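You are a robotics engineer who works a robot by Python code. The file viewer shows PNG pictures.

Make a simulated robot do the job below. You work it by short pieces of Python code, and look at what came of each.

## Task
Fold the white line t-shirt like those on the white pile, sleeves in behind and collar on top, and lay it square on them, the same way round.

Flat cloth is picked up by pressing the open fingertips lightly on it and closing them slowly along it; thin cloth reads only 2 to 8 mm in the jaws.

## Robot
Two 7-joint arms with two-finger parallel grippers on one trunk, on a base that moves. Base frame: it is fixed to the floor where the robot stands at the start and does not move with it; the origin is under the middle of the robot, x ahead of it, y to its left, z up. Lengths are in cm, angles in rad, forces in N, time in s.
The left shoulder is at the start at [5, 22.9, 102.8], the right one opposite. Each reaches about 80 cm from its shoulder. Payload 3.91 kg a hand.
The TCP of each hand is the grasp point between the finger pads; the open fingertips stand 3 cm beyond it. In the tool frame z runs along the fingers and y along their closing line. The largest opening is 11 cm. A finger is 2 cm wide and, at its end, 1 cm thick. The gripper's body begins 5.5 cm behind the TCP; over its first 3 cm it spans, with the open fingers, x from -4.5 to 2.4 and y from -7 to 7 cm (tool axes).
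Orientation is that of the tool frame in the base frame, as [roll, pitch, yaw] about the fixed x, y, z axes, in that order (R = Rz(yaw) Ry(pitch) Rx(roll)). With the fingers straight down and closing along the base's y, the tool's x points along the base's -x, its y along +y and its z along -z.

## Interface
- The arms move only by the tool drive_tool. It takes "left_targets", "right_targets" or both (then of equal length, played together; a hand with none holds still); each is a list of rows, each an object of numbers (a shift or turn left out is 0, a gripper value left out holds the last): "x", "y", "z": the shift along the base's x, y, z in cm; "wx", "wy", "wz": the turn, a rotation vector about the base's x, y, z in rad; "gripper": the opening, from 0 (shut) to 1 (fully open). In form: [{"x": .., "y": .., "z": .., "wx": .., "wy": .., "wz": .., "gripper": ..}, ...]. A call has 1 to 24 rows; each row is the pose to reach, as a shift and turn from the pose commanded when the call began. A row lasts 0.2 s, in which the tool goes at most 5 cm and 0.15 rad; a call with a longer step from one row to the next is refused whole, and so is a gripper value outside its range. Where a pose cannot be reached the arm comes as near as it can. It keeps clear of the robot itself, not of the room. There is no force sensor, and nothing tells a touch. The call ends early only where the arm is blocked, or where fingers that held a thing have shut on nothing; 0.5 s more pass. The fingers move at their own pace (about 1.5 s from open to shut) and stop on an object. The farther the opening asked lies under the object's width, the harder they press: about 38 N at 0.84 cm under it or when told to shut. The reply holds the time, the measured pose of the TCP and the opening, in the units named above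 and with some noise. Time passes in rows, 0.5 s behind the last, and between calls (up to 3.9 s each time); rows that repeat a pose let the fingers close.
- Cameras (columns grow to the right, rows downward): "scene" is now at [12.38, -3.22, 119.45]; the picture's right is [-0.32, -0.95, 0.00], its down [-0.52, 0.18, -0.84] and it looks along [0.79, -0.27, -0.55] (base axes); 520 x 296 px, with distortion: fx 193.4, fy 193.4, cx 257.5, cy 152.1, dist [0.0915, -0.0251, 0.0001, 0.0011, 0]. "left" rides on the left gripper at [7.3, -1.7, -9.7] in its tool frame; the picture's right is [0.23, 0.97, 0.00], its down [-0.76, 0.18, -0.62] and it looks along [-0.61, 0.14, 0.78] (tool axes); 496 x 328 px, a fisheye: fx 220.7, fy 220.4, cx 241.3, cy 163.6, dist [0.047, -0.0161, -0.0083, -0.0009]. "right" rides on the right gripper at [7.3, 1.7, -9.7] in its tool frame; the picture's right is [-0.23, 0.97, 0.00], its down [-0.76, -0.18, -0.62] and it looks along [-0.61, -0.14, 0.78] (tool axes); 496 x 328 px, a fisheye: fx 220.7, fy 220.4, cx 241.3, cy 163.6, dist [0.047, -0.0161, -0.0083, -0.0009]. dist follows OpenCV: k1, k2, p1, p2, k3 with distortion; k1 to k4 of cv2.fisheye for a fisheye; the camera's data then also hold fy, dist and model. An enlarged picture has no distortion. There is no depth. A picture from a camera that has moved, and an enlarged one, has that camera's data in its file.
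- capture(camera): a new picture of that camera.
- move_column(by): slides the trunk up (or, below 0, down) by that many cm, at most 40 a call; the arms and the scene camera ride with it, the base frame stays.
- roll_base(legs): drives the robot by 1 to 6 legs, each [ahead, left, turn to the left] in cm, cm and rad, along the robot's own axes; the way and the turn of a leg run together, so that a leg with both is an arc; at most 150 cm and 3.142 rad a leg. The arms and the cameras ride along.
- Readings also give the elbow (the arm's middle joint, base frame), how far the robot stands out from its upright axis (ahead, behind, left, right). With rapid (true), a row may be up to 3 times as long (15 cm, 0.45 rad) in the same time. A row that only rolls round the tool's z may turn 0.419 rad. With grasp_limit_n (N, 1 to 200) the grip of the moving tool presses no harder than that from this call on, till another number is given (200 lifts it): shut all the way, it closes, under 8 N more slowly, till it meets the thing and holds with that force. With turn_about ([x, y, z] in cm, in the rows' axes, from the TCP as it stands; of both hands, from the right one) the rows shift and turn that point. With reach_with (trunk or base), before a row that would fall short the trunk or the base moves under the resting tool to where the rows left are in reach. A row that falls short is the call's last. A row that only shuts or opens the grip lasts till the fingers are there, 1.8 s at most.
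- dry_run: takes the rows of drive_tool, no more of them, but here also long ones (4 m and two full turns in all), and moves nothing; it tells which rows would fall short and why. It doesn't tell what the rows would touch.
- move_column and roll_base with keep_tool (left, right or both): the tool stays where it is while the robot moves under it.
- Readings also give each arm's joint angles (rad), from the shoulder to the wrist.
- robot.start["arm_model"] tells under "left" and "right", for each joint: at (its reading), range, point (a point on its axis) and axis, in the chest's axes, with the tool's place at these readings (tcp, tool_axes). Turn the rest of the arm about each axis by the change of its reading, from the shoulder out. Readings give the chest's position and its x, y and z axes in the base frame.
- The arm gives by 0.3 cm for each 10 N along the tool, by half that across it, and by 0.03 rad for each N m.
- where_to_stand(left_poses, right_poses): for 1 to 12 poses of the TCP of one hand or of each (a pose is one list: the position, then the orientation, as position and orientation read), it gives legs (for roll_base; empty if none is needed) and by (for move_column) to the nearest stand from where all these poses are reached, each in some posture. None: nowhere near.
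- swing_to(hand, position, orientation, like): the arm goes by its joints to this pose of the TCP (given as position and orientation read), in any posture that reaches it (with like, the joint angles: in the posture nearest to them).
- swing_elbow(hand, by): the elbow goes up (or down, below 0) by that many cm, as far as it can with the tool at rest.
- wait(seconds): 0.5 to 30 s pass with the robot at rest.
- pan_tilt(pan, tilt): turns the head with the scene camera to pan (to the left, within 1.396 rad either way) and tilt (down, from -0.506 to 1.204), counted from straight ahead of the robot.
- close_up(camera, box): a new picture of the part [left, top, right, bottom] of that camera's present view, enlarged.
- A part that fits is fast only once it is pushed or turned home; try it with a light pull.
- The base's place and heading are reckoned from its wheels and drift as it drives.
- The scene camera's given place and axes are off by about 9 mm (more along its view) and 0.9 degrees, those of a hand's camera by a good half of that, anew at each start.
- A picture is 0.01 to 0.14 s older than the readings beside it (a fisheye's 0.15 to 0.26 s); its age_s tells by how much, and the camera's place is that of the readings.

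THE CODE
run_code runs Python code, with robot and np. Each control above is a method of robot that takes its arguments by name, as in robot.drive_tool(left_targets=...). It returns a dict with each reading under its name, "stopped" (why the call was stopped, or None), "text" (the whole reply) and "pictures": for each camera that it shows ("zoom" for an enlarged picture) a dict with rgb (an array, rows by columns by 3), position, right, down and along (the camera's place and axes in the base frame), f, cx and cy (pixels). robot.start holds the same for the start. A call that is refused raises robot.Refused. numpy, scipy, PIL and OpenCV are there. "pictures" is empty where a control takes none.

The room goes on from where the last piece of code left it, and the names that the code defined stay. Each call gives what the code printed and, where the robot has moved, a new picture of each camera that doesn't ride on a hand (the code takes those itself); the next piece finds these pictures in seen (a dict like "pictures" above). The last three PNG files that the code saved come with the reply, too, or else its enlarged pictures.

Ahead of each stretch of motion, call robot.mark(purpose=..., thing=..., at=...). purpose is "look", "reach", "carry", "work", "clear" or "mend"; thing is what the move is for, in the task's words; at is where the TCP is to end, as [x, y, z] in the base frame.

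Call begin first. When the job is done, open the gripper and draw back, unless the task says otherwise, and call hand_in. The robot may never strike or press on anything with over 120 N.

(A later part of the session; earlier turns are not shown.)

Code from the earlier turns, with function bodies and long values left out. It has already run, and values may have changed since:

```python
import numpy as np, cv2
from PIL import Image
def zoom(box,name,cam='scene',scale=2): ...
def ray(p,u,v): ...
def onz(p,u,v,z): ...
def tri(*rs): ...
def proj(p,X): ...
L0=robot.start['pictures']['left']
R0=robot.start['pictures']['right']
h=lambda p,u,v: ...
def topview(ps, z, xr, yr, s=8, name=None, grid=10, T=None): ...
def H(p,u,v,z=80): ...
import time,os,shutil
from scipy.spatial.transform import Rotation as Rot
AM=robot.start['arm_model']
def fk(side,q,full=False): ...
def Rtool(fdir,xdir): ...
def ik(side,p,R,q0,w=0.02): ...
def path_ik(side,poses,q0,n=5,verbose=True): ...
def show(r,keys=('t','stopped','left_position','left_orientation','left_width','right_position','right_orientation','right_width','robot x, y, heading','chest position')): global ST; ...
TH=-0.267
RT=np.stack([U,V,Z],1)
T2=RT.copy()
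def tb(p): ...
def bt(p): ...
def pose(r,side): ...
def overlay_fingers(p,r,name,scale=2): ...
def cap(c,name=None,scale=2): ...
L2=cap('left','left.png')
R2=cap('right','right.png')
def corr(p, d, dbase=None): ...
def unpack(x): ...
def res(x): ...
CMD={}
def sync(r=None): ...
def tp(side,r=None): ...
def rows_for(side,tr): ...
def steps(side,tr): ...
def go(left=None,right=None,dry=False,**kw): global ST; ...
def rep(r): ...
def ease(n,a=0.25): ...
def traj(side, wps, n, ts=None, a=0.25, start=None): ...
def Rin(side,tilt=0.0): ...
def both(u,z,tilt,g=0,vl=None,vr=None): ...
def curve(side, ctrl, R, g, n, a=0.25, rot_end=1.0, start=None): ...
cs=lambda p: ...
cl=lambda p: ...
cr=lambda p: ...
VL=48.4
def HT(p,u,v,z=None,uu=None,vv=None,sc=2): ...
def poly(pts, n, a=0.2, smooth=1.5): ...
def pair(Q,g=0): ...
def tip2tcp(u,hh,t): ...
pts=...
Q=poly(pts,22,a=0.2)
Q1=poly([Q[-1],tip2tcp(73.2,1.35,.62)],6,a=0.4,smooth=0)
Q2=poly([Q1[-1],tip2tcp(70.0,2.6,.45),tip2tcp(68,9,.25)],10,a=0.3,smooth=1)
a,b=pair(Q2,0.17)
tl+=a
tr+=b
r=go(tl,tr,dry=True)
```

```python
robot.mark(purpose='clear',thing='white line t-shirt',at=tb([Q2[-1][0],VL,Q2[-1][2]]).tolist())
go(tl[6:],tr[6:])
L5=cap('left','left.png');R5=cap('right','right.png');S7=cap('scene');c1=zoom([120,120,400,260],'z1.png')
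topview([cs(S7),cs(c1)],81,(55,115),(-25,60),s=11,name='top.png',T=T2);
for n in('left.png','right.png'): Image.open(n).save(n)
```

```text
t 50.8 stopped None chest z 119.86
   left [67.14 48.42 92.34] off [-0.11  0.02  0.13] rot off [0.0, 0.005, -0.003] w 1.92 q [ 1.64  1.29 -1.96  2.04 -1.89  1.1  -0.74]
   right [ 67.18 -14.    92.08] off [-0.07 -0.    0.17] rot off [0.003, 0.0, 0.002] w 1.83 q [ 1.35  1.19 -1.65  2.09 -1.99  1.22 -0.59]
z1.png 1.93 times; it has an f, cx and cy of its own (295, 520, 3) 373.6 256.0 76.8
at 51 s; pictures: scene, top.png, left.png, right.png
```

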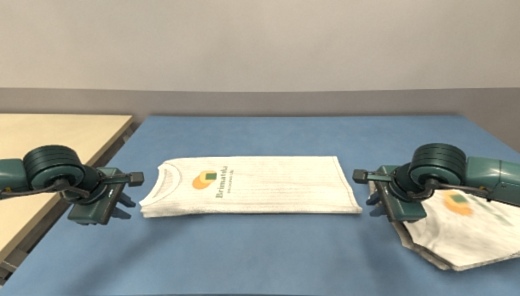

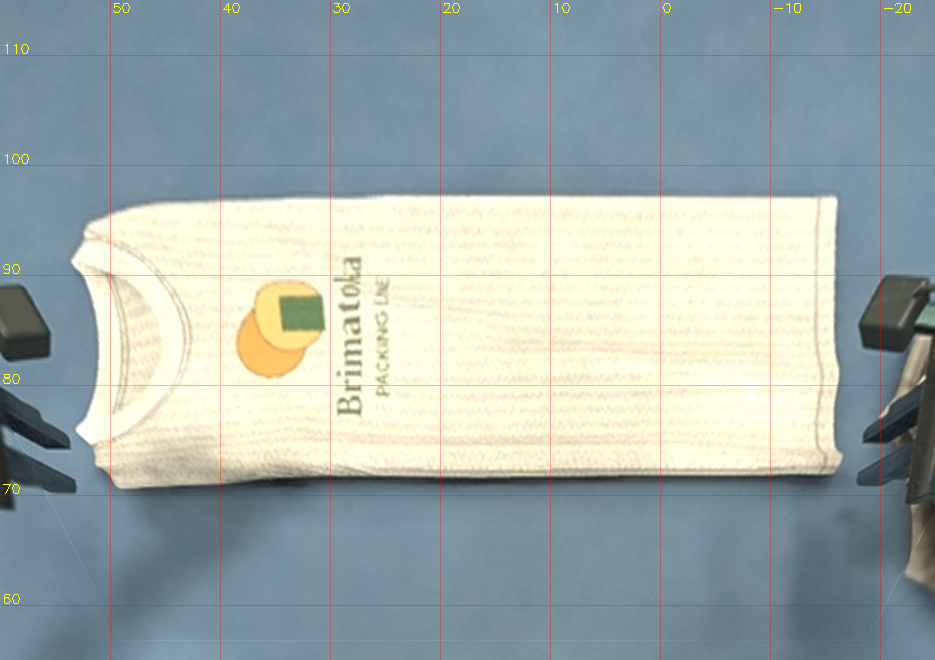

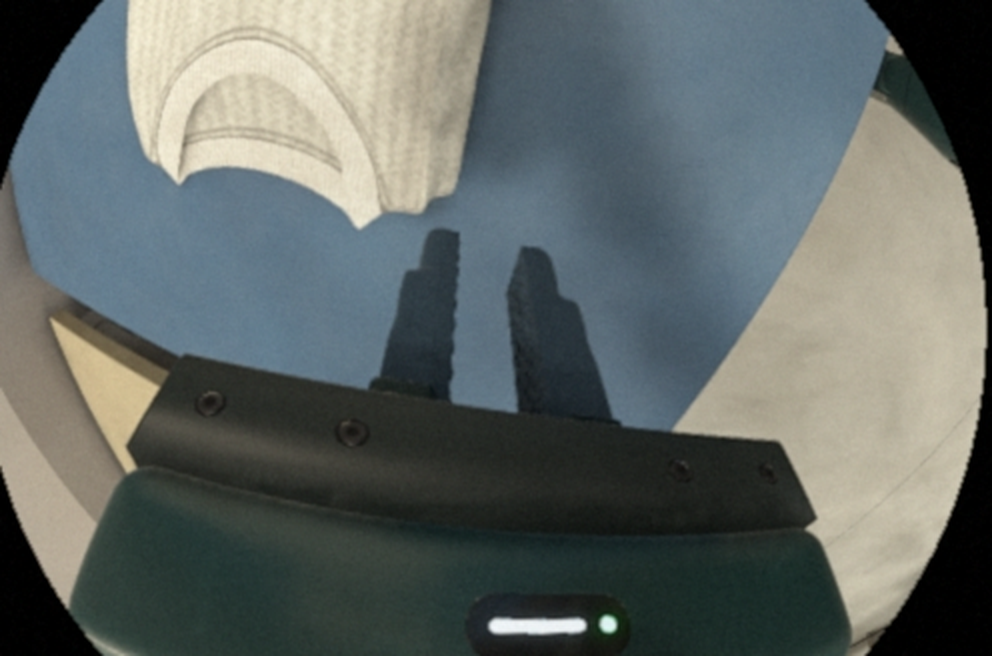

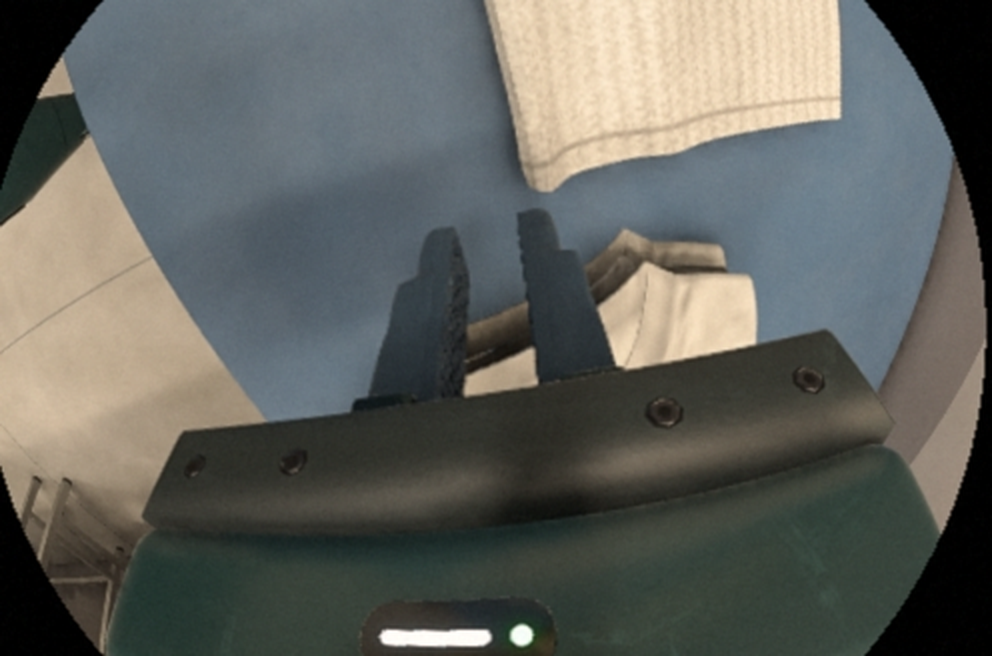

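```python
d1=zoom([130,145,240,225],'z1.png');d2=zoom([220,145,370,225],'z2.png');d3=zoom([40,0,260,130],'z3.png',cam='left')
R6=R5;L6=L5;S8=S7;ST6=ST
```

```text
z1.png 3.74 times; it has an f, cx and cy of its own (295, 520, 3) 722.6 523.4 26.4
z2.png 3.54 times; it has an f, cx and cy of its own (295, 520, 3) 685.2 132.5 32.8
z3.png 1.00 times; it has an f, cx and cy of its own (496, 496, 3) 220.8 473.3 473.3
at 51 s; pictures: z1.png, z2.png, z3.png
```

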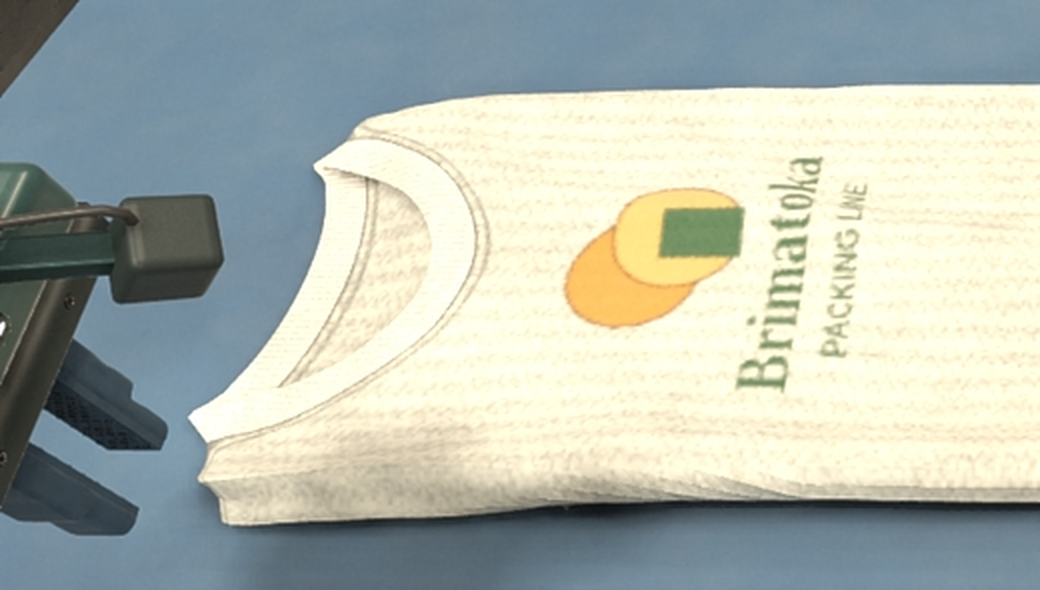

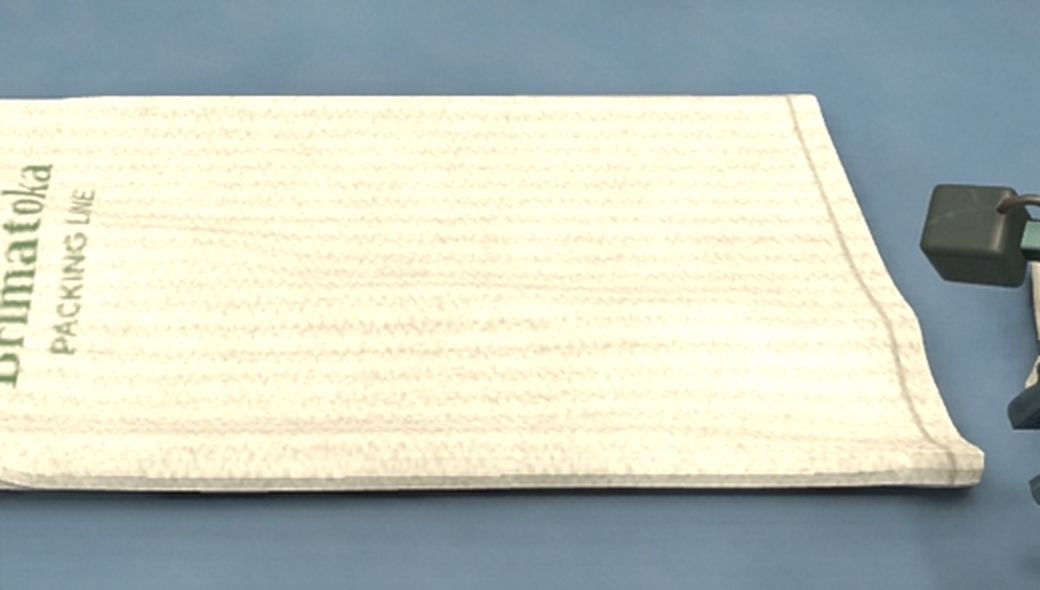

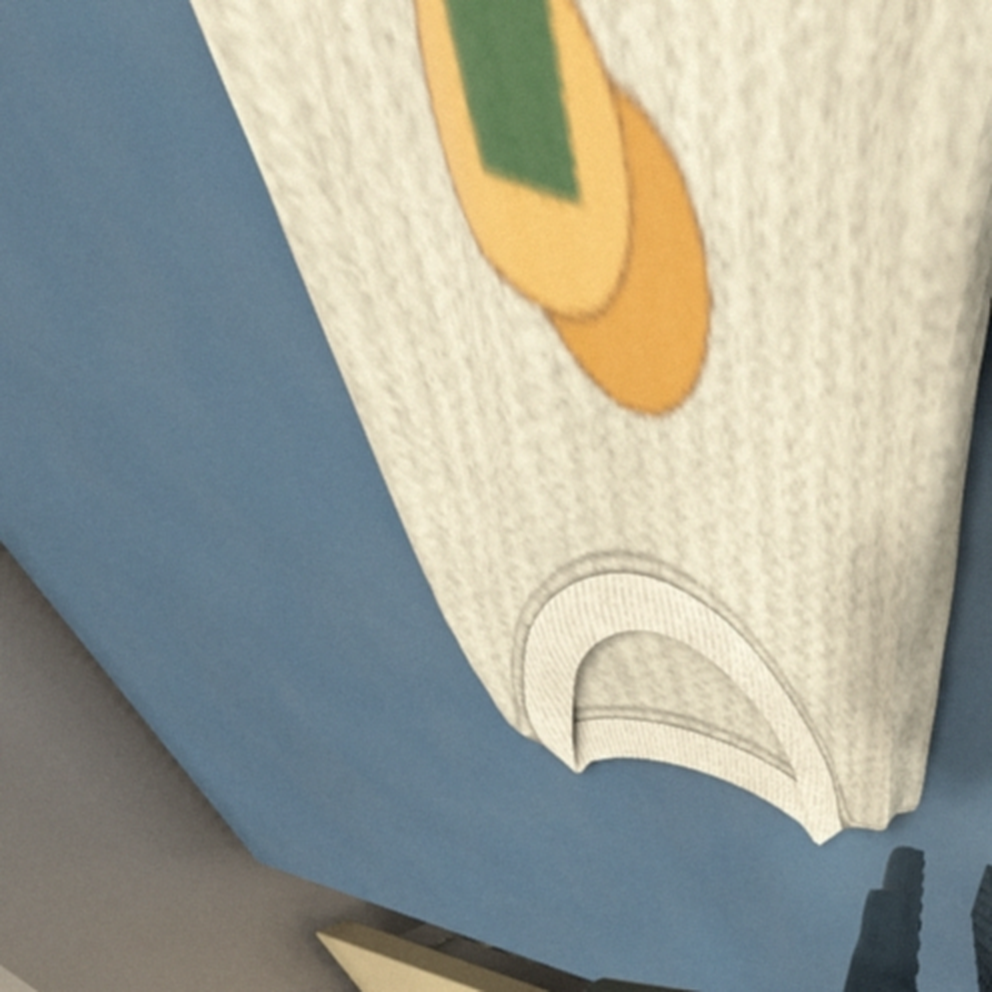

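```python
def T3(*obs):
    X,e=tri(*[h(p,u,v) for p,u,v in obs]);return bt(X),e
print('colF',T3((cs(d1),314,165),(cl(d3),579,772),(cl(L6),180,185)))
print('colN',T3((cs(d1),188,417),(cl(d3),820,845),(cl(L6),360,229)))
print('green F',T3((cs(d1),666,209),(cl(d3),484,170)))
print('green N',T3((cs(d1),660,256),(cl(d3),581,203)))
print('shoulder N',T3((cs(d1),223,524),(cl(d3),920,808)))
print('hemF',T3((cs(d2),817,96),(cr(R6),840,118)))
print('hemN',T3((cs(d2),982,455),(cr(R6),548,191)))
for z in(80.5,81.5,82.5): print(z,HT(cs(d2),100,97,z=z),HT(cs(d2),100,489,z=z))
print(bt(ST['chest position']))
```

```text
colF (array([91.6 , 53.77, 80.41]), [0.08, 0.08, 0.03])
colN (array([76.67, 53.85, 79.79]), [0.11, 0.03, 0.08])
green F (array([87.42, 34.33, 81.77]), [0.1, 0.1])
green N (array([84.94, 34.24, 81.08]), [0.06, 0.06])
shoulder N (array([71.13, 49.79, 80.18]), [0.06, 0.06])
hemF (array([ 96.14, -15.66,  81.59]), [0.14, 0.14])
hemN (array([ 72.15, -15.35,  82.87]), [0.01, 0.01])
80.5 [97.56 25.16 80.5 ] [72.02 22.79 80.5 ]
81.5 [96.48 24.97 81.5 ] [71.41 22.65 81.5 ]
82.5 [95.4  24.78 82.5 ] [70.8 22.5 82.5]
[ 25.23  14.61 119.86]
at 51 s; pictures: none, as the robot has not moved
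```

```python
def cam_at(side,p_t,R_t):
    ref=L6 if side=='left' else R6;p0,R0_=pose(ST6,side)
    C=np.stack([ref['right'],ref['down'],ref['along']],1);pc=R0_.T@(np.array(ref['position'])-p0);Cc=R0_.T@C
    q=dict(ref);R=RT@R_t;q['position']=tb(p_t)+R@pc;q['right'],q['down'],q['along']=(R@Cc).T
    return cl(q) if side=='left' else cr(q)
cL=cam_at('left',[64.97,48.39,135.05],Rin('left',.65));cR=cam_at('right',[64.91,-14.08,134.83],Rin('right',.65))
ch=bt(ST['chest position'])
for z in(5,12):
    print('L caster',HT(cL,862,135,z=z)-[ch[0],ch[1],0],HT(cL,885,175,z=z)-[ch[0],ch[1],0],HT(cL,900,65,z=z)-[ch[0],ch[1],0],'R',HT(cR,105,150,z=z)-[ch[0],ch[1],0],HT(cR,80,190,z=z)-[ch[0],ch[1],0],HT(cR,70,80,z=z)-[ch[0],ch[1],0])
print('right leg foot',HT(cR,200,415,z=0),HT(cr(R0),234,121,z=0),HT(cl(L0),135,10,z=0),'left',HT(cl(L0),586,206,z=0),HT(cr(R0),757,150,z=0))
print('table corners',HT(cr(R2),47,205,z=80),HT(cl(L2),810,121,z=80))
print(ST['stands out'])
```

```text
L caster [10.81 12.98  5.  ] [-0.19 19.3   5.  ] [  7.16 -12.54   5.  ] R [ 11.17 -14.02   5.  ] [ -0.58 -19.61   5.  ] [ 9.4 10.2  5. ]
L caster [12.04 13.68 12.  ] [ 1.6  19.67 12.  ] [  8.58 -10.57  12.  ] R [ 12.38 -14.42  12.  ] [  1.22 -19.73  12.  ] [10.7   8.57 12.  ]
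right leg foot [ 13.77 -90.78   0.  ] [ 56.38 -79.99   0.  ] [ 55.74 -81.05   0.  ] left [56.86 69.54  0.  ] [57.45 70.21 -0.  ]
table corners [ 51.94 -84.07  80.  ] [53.06 73.76 80.  ]
[46.0, 30.0, 59.0, 57.0]
at 51 s; pictures: none, as the robot has not moved
```

```python
e1=zoom([400,10,490,110],'z1.png',cam='left',scale=1);e2=zoom([0,20,80,130],'z2.png',cam='right',scale=1)
for z in(10,30,50,70):
    print(z,HT(cl(L6),873,92,z=z)-[ch[0],ch[1],0],HT(cl(L6),955,160,z=z)-[ch[0],ch[1],0],HT(cl(L6),885,52,z=z)-[ch[0],ch[1],0],HT(cr(R6),88,132,z=z)-[ch[0],ch[1],0],HT(cr(R6),75,93,z=z)-[ch[0],ch[1],0])
print(tri(h(cl(L6),873,92),h(cL,862,135)))
```

```text
z1.png 1.22 times; it has an f, cx and cy of its own (496, 496, 3) 268.2 -79.3 575.0
z2.png 1.15 times; it has an f, cx and cy of its own (496, 496, 3) 253.0 542.4 542.4
10 [-17.8    6.06  10.  ] [-49.65   5.49  10.  ] [-17.62  -4.29  10.  ] [-20.22  -9.77  10.  ] [-19.61  -0.1   10.  ]
30 [-4.99 10.55 30.  ] [-29.94  10.1   30.  ] [-4.85  2.44 30.  ] [ -6.89 -12.42  30.  ] [-6.41 -4.85 30.  ]
50 [ 7.82 15.04 50.  ] [-10.23  14.72  50.  ] [ 7.93  9.17 50.  ] [  6.44 -15.06  50.  ] [ 6.79 -9.61 50.  ]
70 [20.64 19.53 70.  ] [ 9.48 19.33 70.  ] [20.7  15.91 70.  ] [ 19.77 -17.7   70.  ] [ 19.98 -14.36  70.  ]
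(array([55.42, 20.72, 73.22]), [0.26, 0.26])
at 51 s; pictures: z1.png, z2.png
```

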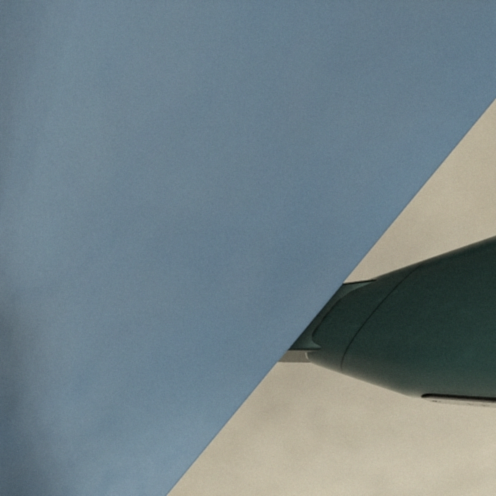

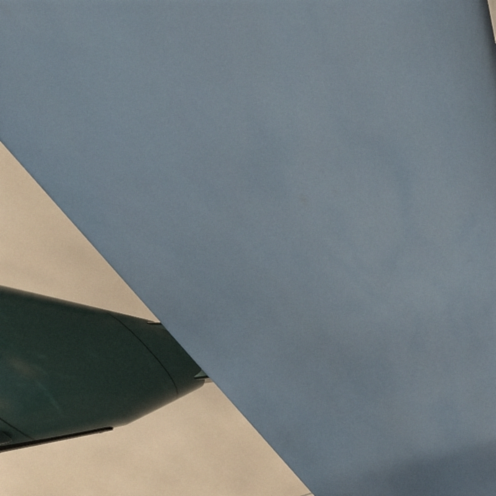

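```python
def Rz(a): return Rot.from_rotvec([0,0,a]).as_matrix()
def Rhalf(side,ang=0.0,tilt=0.0):
    a=Rz(ang)@np.array([1,0,0.]);l=Rz(ang)@np.array([0,1,0.])
    return Rtool(l*np.sin(tilt)-np.array([0,0,np.cos(tilt)]),-a if side=='left' else a)
PA=np.radians(10.8);PF=np.array([75.6,-55.9,0]);pa=Rz(PA)@np.array([1,0,0.]);pl=Rz(PA)@np.array([0,1,0.])
def halfpose(side,c,ang,tilt,half=8.5):
    a=Rz(ang)@np.array([1,0,0.])
    return np.array(c,float)+a*(-half if side=='left' else half),Rhalf(side,ang,tilt)
def test(stand,seq,q0s,n=2):
    u,v,phi,cz=stand;out={}
    for side in('left','right'):
        q=np.array(q0s[side]);rg=np.array(AM[side]['range']);qs=[];worst=0;mm=9;ez=999
        for c,ang,tilt in seq:
            p,R=halfpose(side,c,ang,tilt);p=Rz(-phi)@(p-[u,v,cz]);R=Rz(-phi)@R
            p0,R0_=fk(side,q);rv=Rot.from_matrix(R@R0_.T).as_rotvec()
            for s_ in np.linspace(0,1,n+1)[1:]:
                q,e1,e2=ik(side,p0+(p-p0)*s_,Rot.from_rotvec(rv*s_).as_matrix()@R0_,q,0.1)
            worst=max(worst,e1+20*e2);m=np.minimum(q-rg[:,0],rg[:,1]-q);m[3]=min(m[3],q[3]-0.35);mm=min(mm,m.min());qs.append(q.copy());ez=min(ez,fk(side,q,True)[2][3][2]+cz)
        out[side]=(round(worst,2),round(mm,2),round(ez),qs)
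    return out
q0s={s_:ST[s_+'_joint angles'] for s_ in('left','right')}
pick=[([83.85,17.3,95],0,0),([83.85,17.3,83.2],0,0),([82,17.3,105],0,0),([78,17.3,124],0,0)]
t0=time.time()
for cz in(120,110):
 for u in(25.2,30):
  for phi in(0,0.2,0.35):
   for v in(14.6,6,22):
    o=test((u,v,phi,cz),pick,q0s)
    print(cz,u,phi,v,{k:x[:3] for k,x in o.items()})
print(time.time()-t0)
```

```text
120 25.2 0 14.6 {'left': (np.float64(0.0), np.float64(0.17), 114), 'right': (np.float64(8.87), np.float64(-0.22), 111)}
120 25.2 0 6 {'left': (np.float64(0.0), np.float64(0.16), 115), 'right': (np.float64(12.74), np.float64(-0.19), 111)}
120 25.2 0 22 {'left': (np.float64(0.0), np.float64(0.15), 113), 'right': (np.float64(6.34), np.float64(-0.22), 111)}
120 25.2 0.2 14.6 {'left': (np.float64(0.0), np.float64(0.15), 112), 'right': (np.float64(4.09), np.float64(-0.22), 111)}
120 25.2 0.2 6 {'left': (np.float64(0.0), np.float64(0.16), 113), 'right': (np.float64(7.97), np.float64(-0.22), 111)}
120 25.2 0.2 22 {'left': (np.float64(0.16), np.float64(0.0), 110), 'right': (np.float64(1.6), np.float64(-0.22), 111)}
120 25.2 0.35 14.6 {'left': (np.float64(0.13), np.float64(0.0), 110), 'right': (np.float64(0.57), np.float64(-0.22), 111)}
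120 25.2 0.35 6 {'left': (np.float64(0.0), np.float64(0.14), 112), 'right': (np.float64(4.38), np.float64(-0.22), 111)}
120 25.2 0.35 22 {'left': (np.float64(4.84), np.float64(0.0), 109), 'right': (np.float64(0.0), np.float64(0.0), 111)}
120 30 0 14.6 {'left': (np.float64(0.0), np.float64(0.19), 114), 'right': (np.float64(4.35), np.float64(-0.22), 111)}
120 30 0 6 {'left': (np.float64(0.0), np.float64(0.18), 115), 'right': (np.float64(8.48), np.float64(-0.13), 111)}
120 30 0 22 {'left': (np.float64(0.0), np.float64(0.18), 113), 'right': (np.float64(1.69), np.float64(-0.22), 111)}
120 30 0.2 14.6 {'left': (np.float64(0.0), np.float64(0.17), 113), 'right': (np.float64(0.0), np.float64(-0.01), 110)}
120 30 0.2 6 {'left': (np.float64(0.0), np.float64(0.18), 114), 'right': (np.float64(3.75), np.float64(-0.22), 111)}
120 30 0.2 22 {'left': (np.float64(0.0), np.float64(0.13), 112), 'right': (np.float64(0.0), np.float64(0.0), 110)}
120 30 0.35 14.6 {'left': (np.float64(0.0), np.float64(0.15), 112), 'right': (np.float64(0.0), np.float64(0.0), 110)}
120 30 0.35 6 {'left': (np.float64(0.0), np.float64(0.17), 113), 'right': (np.float64(0.23), np.float64(-0.22), 111)}
120 30 0.35 22 {'left': (np.float64(1.44), np.float64(0.0), 108), 'right': (np.float64(0.0), np.float64(0.0), 111)}
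110 25.2 0 14.6 {'left': (np.float64(0.0), np.float64(0.0), 109), 'right': (np.float64(9.52), np.float64(-0.22), 106)}
110 25.2 0 6 {'left': (np.float64(0.0), np.float64(0.0), 110), 'right': (np.float64(13.19), np.float64(-0.2), 106)}
110 25.2 0 22 {'left': (np.float64(0.0), np.float64(0.0), 108), 'right': (np.float64(7.08), np.float64(-0.22), 106)}
110 25.2 0.2 14.6 {'left': (np.float64(0.0), np.float64(0.0), 108), 'right': (np.float64(5.28), np.float64(-0.22), 106)}
110 25.2 0.2 6 {'left': (np.float64(0.0), np.float64(0.0), 109), 'right': (np.float64(9.05), np.float64(-0.22), 106)}
110 25.2 0.2 22 {'left': (np.float64(1.54), np.float64(0.0), 107), 'right': (np.float64(2.79), np.float64(-0.21), 106)}
110 25.2 0.35 14.6 {'left': (np.float64(1.0), np.float64(0.0), 107), 'right': (np.float64(2.07), np.float64(-0.18), 105)}
110 25.2 0.35 6 {'left': (np.float64(0.0), np.float64(0.0), 108), 'right': (np.float64(5.85), np.float64(-0.22), 106)}
110 25.2 0.35 22 {'left': (np.float64(5.27), np.float64(0.0), 105), 'right': (np.float64(0.04), np.float64(0.0), 105)}
110 30 0 14.6 {'left': (np.float64(0.0), np.float64(0.0), 110), 'right': (np.float64(5.56), np.float64(-0.22), 106)}
110 30 0 6 {'left': (np.float64(0.0), np.float64(0.0), 110), 'right': (np.float64(9.54), np.float64(-0.15), 106)}
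110 30 0 22 {'left': (np.float64(0.0), np.float64(0.0), 109), 'right': (np.float64(2.91), np.float64(-0.21), 106)}
110 30 0.2 14.6 {'left': (np.float64(0.0), np.float64(0.0), 109), 'right': (np.float64(1.36), np.float64(-0.15), 105)}
110 30 0.2 6 {'left': (np.float64(0.0), np.float64(0.0), 109), 'right': (np.float64(5.39), np.float64(-0.22), 106)}
110 30 0.2 22 {'left': (np.float64(0.0), np.float64(0.0), 108), 'right': (np.float64(0.01), np.float64(0.0), 105)}
110 30 0.35 14.6 {'left': (np.float64(0.0), np.float64(0.0), 108), 'right': (np.float64(0.01), np.float64(0.0), 105)}
110 30 0.35 6 {'left': (np.float64(0.0), np.float64(0.0), 109), 'right': (np.float64(2.2), np.float64(-0.2), 105)}
110 30 0.35 22 {'left': (np.float64(1.97), np.float64(0.0), 104), 'right': (np.float64(0.0), np.float64(0.0), 105)}
20.821381092071533
at 51 s; pictures: none, as the robot has not moved
```

```python
def brief(o): return {k:(float(x[0]),float(x[1]),x[2]) for k,x in o.items()}
pick=[([83.85,17.3,95],0,0),([83.85,17.3,83.2],0,0),([81,17.3,105],0,0),([76,17.3,116],0,0)]
for st_ in[(30.5,16,0.3,120),(30.5,14.6,0.35,120),(30.5,17,0.25,120)]:
    o=test(st_,pick,q0s);print(st_,brief(o))
    for k in o: print(np.array(o[k][3]))
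o=test((30.5,16,0.3,120),pick,q0s);qtop={k:o[k][3][-1] for k in o}
def PP(l,hh,t): return (PF+pl*l+[0,0,85.1+hh],PA,t)
place=[PP(31,39,0.2),PP(20,28,0.4),PP(9,17,0.55),PP(-0.5,4,0.7),PP(-6,8,0.5)]
for cz in(128,120):
 for u in(22,27):
  for phi in(0.3,0.5):
   for v in(-44,-52,-60):
    print(cz,u,phi,v,brief(test((u,v,phi,cz),place,qtop)))
```

```text
(30.5, 16, 0.3, 120) {'left': (0.0, 0.2, 112), 'right': (0.0, 0.09, 110)}
[[ 1.55 -0.14 -1.75  1.23 -1.53  1.4  -2.07]
 [ 1.33 -0.21 -1.88  1.05 -1.65  1.23 -2.13]
 [ 1.72 -0.08 -1.61  1.39 -1.42  1.55 -1.97]
 [ 1.9  -0.03 -1.44  1.51 -1.24  1.7  -1.86]]
[[ 1.41  0.39 -1.46  1.03 -1.73  1.53  0.93]
 [ 1.23  0.3  -1.51  0.81 -1.79  1.32  0.83]
 [ 1.55  0.46 -1.4   1.22 -1.64  1.72  1.05]
 [ 1.72  0.48 -1.31  1.36 -1.51  1.92  1.2 ]]
(30.5, 14.6, 0.35, 120) {'left': (0.0, 0.17, 112), 'right': (0.0, 0.09, 110)}
[[ 1.55 -0.17 -1.74  1.2  -1.53  1.4  -2.12]
 [ 1.33 -0.23 -1.88  1.02 -1.65  1.23 -2.19]
 [ 1.72 -0.1  -1.61  1.37 -1.42  1.55 -2.02]
 [ 1.9  -0.05 -1.44  1.49 -1.25  1.71 -1.91]]
[[ 1.4   0.45 -1.46  1.07 -1.72  1.53  0.97]
 [ 1.23  0.35 -1.51  0.87 -1.79  1.32  0.88]
 [ 1.55  0.51 -1.4   1.25 -1.64  1.72  1.09]
 [ 1.72  0.52 -1.31  1.39 -1.5   1.92  1.24]]
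(30.5, 17, 0.25, 120) {'left': (0.0, 0.23, 113), 'right': (0.0, 0.09, 110)}
[[ 1.55 -0.1  -1.75  1.27 -1.53  1.4  -2.02]
 [ 1.34 -0.17 -1.89  1.09 -1.65  1.22 -2.08]
 [ 1.72 -0.05 -1.62  1.42 -1.41  1.54 -1.93]
 [ 1.91 -0.   -1.45  1.53 -1.24  1.7  -1.82]]
[[ 1.41  0.33 -1.46  0.97 -1.73  1.53  0.88]
 [ 1.23  0.23 -1.5   0.74 -1.79  1.32  0.78]
 [ 1.55  0.4  -1.4   1.17 -1.65  1.72  1.01]
 [ 1.72  0.43 -1.31  1.32 -1.52  1.91  1.16]]
128 22 0.3 -44 {'left': (21.79, 0.0, 112), 'right': (0.0, 0.13, 113)}
128 22 0.3 -52 {'left': (14.58, 0.0, 113), 'right': (4.39, -0.22, 114)}
128 22 0.3 -60 {'left': (7.75, 0.0, 113), 'right': (10.47, -0.32, 116)}
128 22 0.5 -44 {'left': (27.84, 0.0, 109), 'right': (0.0, 0.26, 116)}
128 22 0.5 -52 {'left': (20.78, 0.0, 111), 'right': (0.01, -0.05, 114)}
128 22 0.5 -60 {'left': (14.07, 0.0, 112), 'right': (8.57, -0.32, 115)}
128 27 0.3 -44 {'left': (19.73, 0.0, 111), 'right': (0.0, 0.29, 113)}
128 27 0.3 -52 {'left': (12.21, 0.0, 111), 'right': (1.05, -0.11, 115)}
128 27 0.3 -60 {'left': (4.93, 0.0, 112), 'right': (7.65, 0.0, 115)}
128 27 0.5 -44 {'left': (25.44, 0.0, 108), 'right': (0.0, 0.26, 118)}
128 27 0.5 -52 {'left': (18.16, 0.0, 109), 'right': (0.0, 0.3, 115)}
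128 27 0.5 -60 {'left': (11.1, 0.0, 110), 'right': (13.08, -0.32, 114)}
120 22 0.3 -44 {'left': (21.38, 0.0, 110), 'right': (9.9, -0.32, 111)}
120 22 0.3 -52 {'left': (13.97, 0.0, 110), 'right': (7.82, -0.32, 111)}
120 22 0.3 -60 {'left': (6.85, 0.0, 109), 'right': (12.52, -0.32, 111)}
120 22 0.5 -44 {'left': (27.91, 0.0, 107), 'right': (0.0, 0.14, 112)}
120 22 0.5 -52 {'left': (20.62, 0.0, 108), 'right': (12.42, -0.32, 111)}
120 22 0.5 -60 {'left': (13.63, 0.0, 108), 'right': (10.15, -0.32, 111)}
120 27 0.3 -44 {'left': (19.56, 0.0, 108), 'right': (0.0, 0.17, 109)}
120 27 0.3 -52 {'left': (11.82, 0.0, 108), 'right': (3.44, -0.16, 112)}
120 27 0.3 -60 {'left': (4.23, 0.0, 110), 'right': (9.71, -0.01, 111)}
120 27 0.5 -44 {'left': (25.86, 0.0, 105), 'right': (0.0, 0.14, 114)}
120 27 0.5 -52 {'left': (18.3, 0.0, 106), 'right': (0.0, 0.13, 111)}
120 27 0.5 -60 {'left': (10.93, 0.0, 107), 'right': (15.1, -0.32, 110)}
at 51 s; pictures: none, as the robot has not moved
```

```python
p1=[PP(31,39,0.2),PP(25,32,0.3),PP(17,25,0.4)]
p2=[PP(17,25,0.4),PP(9,17,0.5),PP(-0.5,4,0.6),PP(-5,8,0.4)]
for cz in(128,120):
 for u in(24,29):
  for phi in(0.15,0.3):
   for v in(-36,-42,-48):
    print('p1',cz,u,phi,v,brief(test((u,v,phi,cz),p1,qtop,n=3)))
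for cz in(128,120):
 for u in(24,29):
  for phi in(0.15,0.3):
   for v in(-58,-64,-70):
    print('p2',cz,u,phi,v,brief(test((u,v,phi,cz),p2,qtop,n=3)))
```

```text
p1 128 24 0.15 -36 {'left': (0.0, 0.07, 132), 'right': (0.0, 0.27, 123)}
p1 128 24 0.15 -42 {'left': (0.0, 0.13, 132), 'right': (0.01, -0.01, 123)}
p1 128 24 0.15 -48 {'left': (0.0, 0.1, 132), 'right': (3.86, -0.02, 128)}
p1 128 24 0.3 -36 {'left': (2.98, 0.0, 128), 'right': (0.0, 0.25, 123)}
p1 128 24 0.3 -42 {'left': (0.0, 0.08, 132), 'right': (0.0, 0.28, 123)}
p1 128 24 0.3 -48 {'left': (0.0, 0.13, 132), 'right': (0.18, -0.21, 123)}
p1 128 29 0.15 -36 {'left': (0.0, 0.11, 133), 'right': (0.0, 0.27, 122)}
p1 128 29 0.15 -42 {'left': (0.0, 0.15, 133), 'right': (0.0, 0.26, 123)}
p1 128 29 0.15 -48 {'left': (0.0, 0.1, 133), 'right': (0.73, 0.0, 129)}
p1 128 29 0.3 -36 {'left': (1.29, 0.0, 128), 'right': (0.0, 0.25, 123)}
p1 128 29 0.3 -42 {'left': (0.0, 0.14, 133), 'right': (0.0, 0.28, 123)}
p1 128 29 0.3 -48 {'left': (0.0, 0.13, 133), 'right': (0.0, 0.27, 123)}
p1 120 24 0.15 -36 {'left': (0.0, 0.01, 129), 'right': (0.0, 0.15, 119)}
p1 120 24 0.15 -42 {'left': (0.0, 0.0, 129), 'right': (2.17, -0.2, 123)}
p1 120 24 0.15 -48 {'left': (0.0, 0.0, 130), 'right': (6.09, -0.13, 125)}
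p1 120 24 0.3 -36 {'left': (3.1, 0.0, 127), 'right': (0.0, 0.13, 118)}
p1 120 24 0.3 -42 {'left': (0.0, 0.0, 129), 'right': (0.0, 0.16, 119)}
p1 120 24 0.3 -48 {'left': (0.0, 0.0, 129), 'right': (8.55, -0.32, 124)}
p1 120 29 0.15 -36 {'left': (0.0, 0.04, 130), 'right': (0.0, 0.15, 118)}
p1 120 29 0.15 -42 {'left': (0.0, 0.0, 130), 'right': (0.0, 0.14, 118)}
p1 120 29 0.15 -48 {'left': (0.0, 0.0, 131), 'right': (2.94, 0.0, 125)}
p1 120 29 0.3 -36 {'left': (1.25, 0.0, 128), 'right': (0.0, 0.13, 118)}
p1 120 29 0.3 -42 {'left': (0.0, 0.01, 130), 'right': (0.0, 0.16, 118)}
p1 120 29 0.3 -48 {'left': (0.0, 0.0, 130), 'right': (0.0, 0.09, 119)}
p2 128 24 0.15 -58 {'left': (1.16, 0.0, 114), 'right': (0.01, -0.03, 114)}
p2 128 24 0.15 -64 {'left': (0.0, 0.13, 119), 'right': (3.68, -0.22, 116)}
p2 128 24 0.15 -70 {'left': (0.0, 0.25, 119), 'right': (8.33, -0.22, 117)}
p2 128 24 0.3 -58 {'left': (5.62, 0.0, 113), 'right': (0.0, 0.47, 113)}
p2 128 24 0.3 -64 {'left': (1.03, 0.0, 113), 'right': (0.02, -0.14, 113)}
p2 128 24 0.3 -70 {'left': (0.0, 0.11, 119), 'right': (4.19, -0.2, 116)}
p2 128 29 0.15 -58 {'left': (0.0, 0.0, 119), 'right': (0.0, 0.31, 112)}
p2 128 29 0.15 -64 {'left': (0.0, 0.21, 119), 'right': (0.1, 0.0, 114)}
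p2 128 29 0.15 -70 {'left': (0.0, 0.23, 119), 'right': (5.16, 0.0, 115)}
p2 128 29 0.3 -58 {'left': (2.93, 0.0, 111), 'right': (0.0, 0.57, 112)}
p2 128 29 0.3 -64 {'left': (0.0, 0.02, 119), 'right': (0.0, 0.34, 112)}
p2 128 29 0.3 -70 {'left': (0.0, 0.21, 119), 'right': (0.7, -0.09, 115)}
p2 120 24 0.15 -58 {'left': (0.0, 0.0, 114), 'right': (0.21, -0.21, 109)}
p2 120 24 0.15 -64 {'left': (0.0, 0.1, 116), 'right': (4.08, -0.08, 112)}
p2 120 24 0.15 -70 {'left': (0.0, 0.09, 116), 'right': (8.63, -0.22, 112)}
p2 120 24 0.3 -58 {'left': (4.77, 0.0, 109), 'right': (0.0, 0.43, 108)}
p2 120 24 0.3 -64 {'left': (0.0, 0.0, 114), 'right': (0.46, -0.22, 108)}
p2 120 24 0.3 -70 {'left': (0.0, 0.14, 116), 'right': (4.6, -0.21, 111)}
p2 120 29 0.15 -58 {'left': (0.0, 0.06, 116), 'right': (0.0, 0.28, 107)}
p2 120 29 0.15 -64 {'left': (0.0, 0.09, 116), 'right': (0.54, 0.0, 112)}
p2 120 29 0.15 -70 {'left': (0.0, 0.07, 116), 'right': (5.49, 0.0, 112)}
p2 120 29 0.3 -58 {'left': (2.39, 0.0, 109), 'right': (0.0, 0.51, 108)}
p2 120 29 0.3 -64 {'left': (0.0, 0.08, 116), 'right': (0.0, 0.31, 107)}
p2 120 29 0.3 -70 {'left': (0.0, 0.12, 116), 'right': (1.15, -0.1, 112)}
at 51 s; pictures: none, as the robot has not moved
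```

```python
def stand_now():
    x,y,th=ST['robot x, y, heading'];c=bt([x,y,0]);return np.array([c[0],c[1],th-TH])
def leg_to(u,v,phi):
    s0=stand_now();d=Rz(-s0[2])@np.array([u-s0[0],v-s0[1],0]);dt=phi-s0[2]
    d=Rz(-dt/2)@d/np.sinc(dt/2/np.pi)
    return [float(d[0]),float(d[1]),float(dt)]
VM=17.3;UN=75.4;UF=92.3
robot.mark(purpose='reach',thing='white line t-shirt, middle of the strip',at=tb([UN,VM,83.4]).tolist())
lg=leg_to(30.5,16,0.28);print(lg)
r=robot.roll_base(legs=[lg]);show(r);print(stand_now());sync()
tl=curve('left',[[UN-2,VM+10,97],[UN,VM,96],[UN,VM,88.5]],Rhalf('left'),0.73,18,rot_end=0.97)
tr=curve('right',[[UF+1,VM-6,97],[UF,VM,96],[UF,VM,88.5]],Rhalf('right'),0.73,18,rot_end=0.97)
print(CMD['left'][0],CMD['right'][0])
r=go(tl,tr,dry=True)
```

```text
[5.4400589556317245, 0.6501040943654998, 0.28]
t: 52.3; left_position: [74.47, 42.35, 92.4]; left_orientation: [-2.896, 0.0, -1.546]; left_width: 1.92; right_position: [76.23, -20.01, 92.07]; right_orientation: [2.892, -0.004, 1.599]; right_width: 1.83; robot x, y, heading: [33.5, 7.27, 0.028]; chest position: [33.49, 7.41, 119.86]
[30.39 15.85  0.3 ]
[60.66 60.5  92.4 ] [78.81  0.81 92.07]
[('left', array([3.64, 0.14])), ('right', array([1.96, 0.14]))]
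every row is in reach
at 52 s; pictures: scene
```

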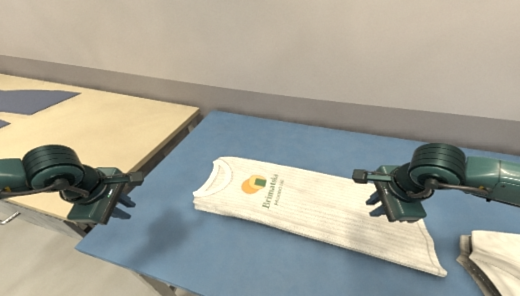

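```python
S9=cap('scene');f1=zoom([180,145,330,250],'z1.png');f2=zoom([330,190,480,295],'z2.png')
topview([cs(S9),cs(f1),cs(f2)],81.2,(60,105),(-30,60),s=12,name='top.png',T=T2,grid=5);
```

```text
z1.png 2.87 times; it has an f, cx and cy of its own (295, 520, 3) 554.5 267.1 20.2
z2.png 2.92 times; it has an f, cx and cy of its own (295, 520, 3) 565.0 -142.9 -103.1
at 52 s; pictures: z1.png, z2.png, top.png
```

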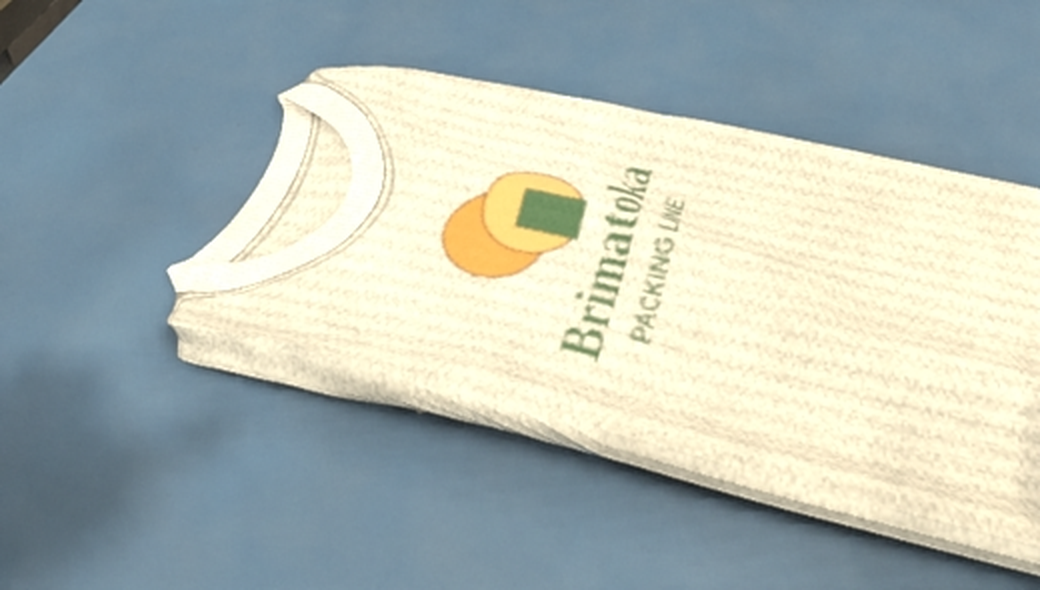

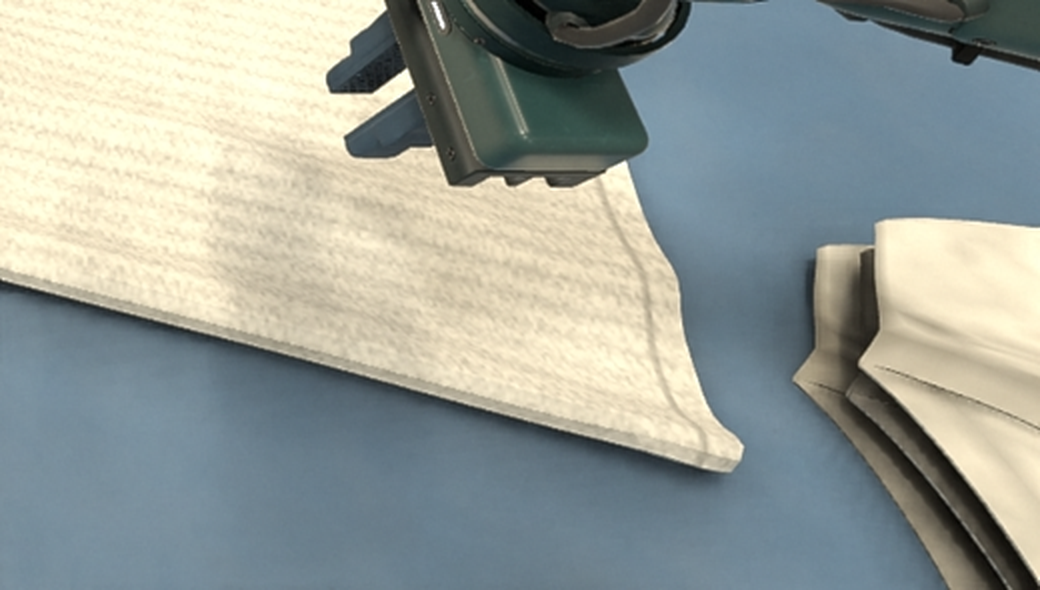

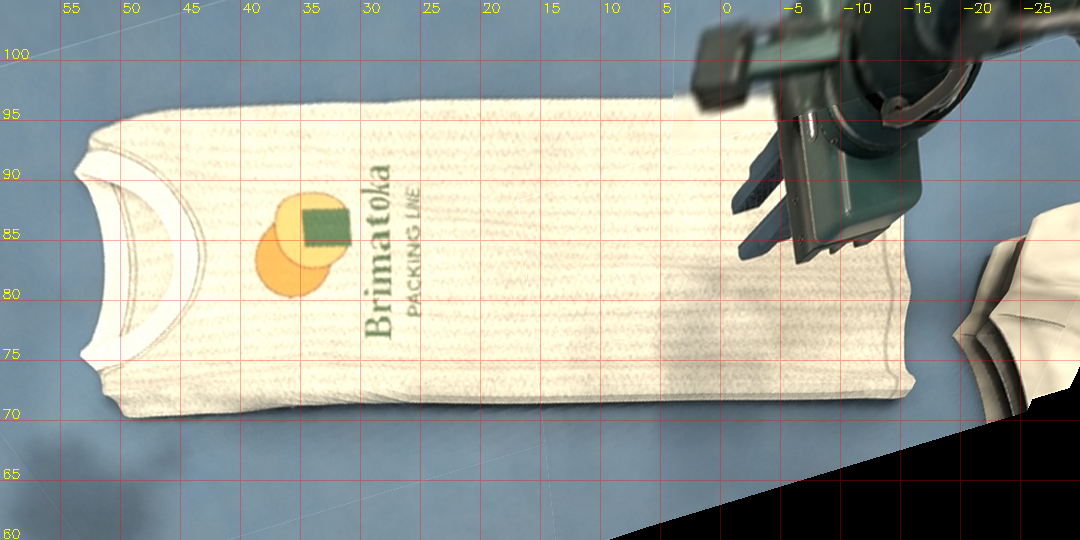

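```python
VM=17.7;UN=75.4;UF=92.3
tl=curve('left',[[UN-2,VM+10,97],[UN,VM,96],[UN,VM,88.5]],Rhalf('left'),0.73,19,rot_end=0.97)
tr=curve('right',[[UF+1,VM-6,97],[UF,VM,96],[UF,VM,88.2]],Rhalf('right'),0.73,19,rot_end=0.97)
go(tl,tr)
L7=cap('left','left.png');R7=cap('right','right.png');ST7=ST
A=topview([cl(L7)],81.2,(65,105),(2,32),s=14,T=T2,grid=5);B=topview([cr(R7)],81.2,(65,105),(2,32),s=14,T=T2,grid=5)
Image.fromarray(np.hstack([A,B])).save('top.png')
```

```text
t 56.4 stopped None chest z 119.86
   left [75.45 17.68 88.43] off [ 0.05 -0.02 -0.07] rot off [0.002, 0.002, 0.001] w 8.13 q [ 1.45 -0.16 -1.85  1.16 -1.57  1.29 -2.1 ]
   right [92.26 17.73 88.13] off [-0.04  0.03 -0.07] rot off [-0.002, 0.002, 0.002] w 7.86 q [ 1.3   0.33 -1.48  0.9  -1.77  1.42  0.88]
at 56 s; pictures: scene, left.png, right.png, top.png
```

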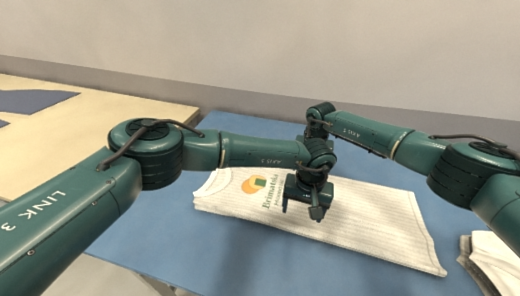

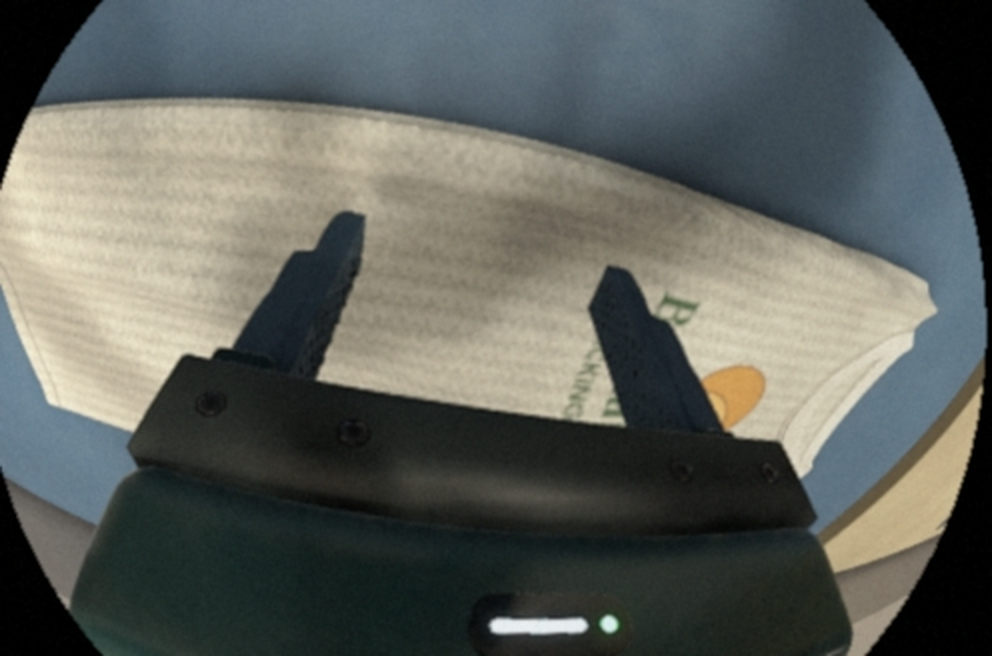

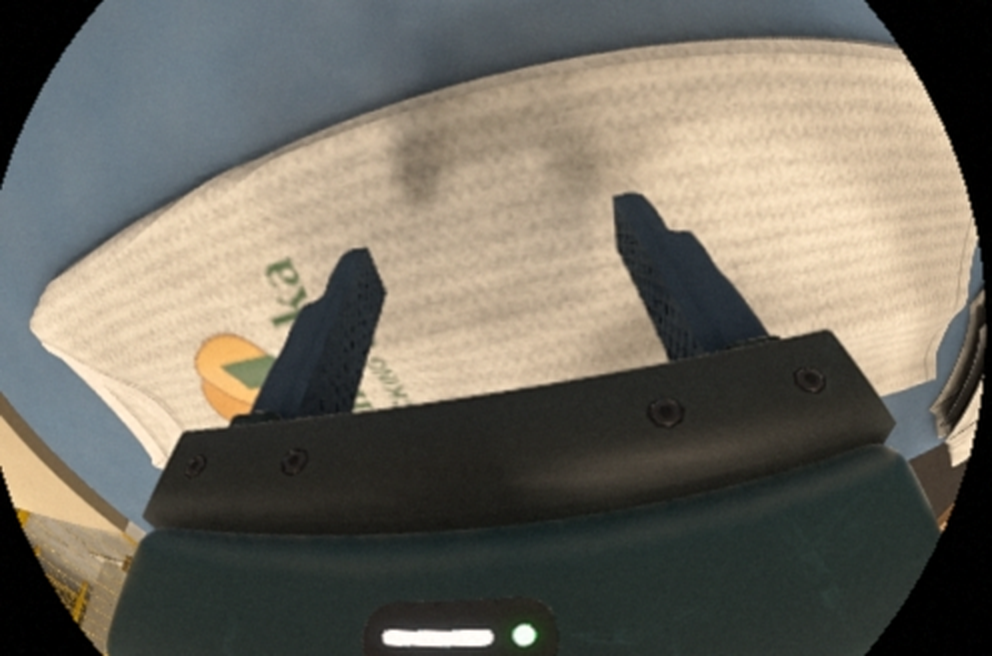

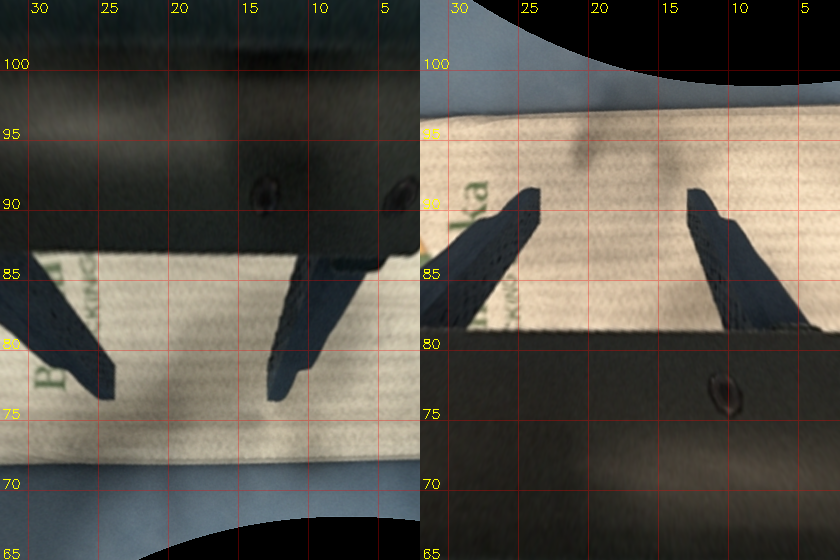

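```python
UN=75.8;UF=92.9
tl=curve('left',[[UN,VM,86],[UN,VM,83.3]],Rhalf('left'),0.73,7,a=0.4)
tr=curve('right',[[UF,VM,86],[UF,VM,83.0]],Rhalf('right'),0.73,7,a=0.4)
go(tl,tr)
L7=cap('left','left.png');R7=cap('right','right.png')
```

```text
t 58.2 stopped None chest z 119.9
   left [75.8  17.63 83.61] off [ 0.   -0.07  0.31] rot off [-0.002, -0.0, 0.002] w 7.83 q [ 1.36 -0.2  -1.9   1.04 -1.61  1.22 -2.15]
   right [92.91 17.75 83.38] off [0.01 0.05 0.38] rot off [0.001, -0.003, 0.002] w 7.86 q [ 1.24  0.24 -1.49  0.72 -1.79  1.32  0.79]
at 58 s; pictures: scene, left.png, right.png
```

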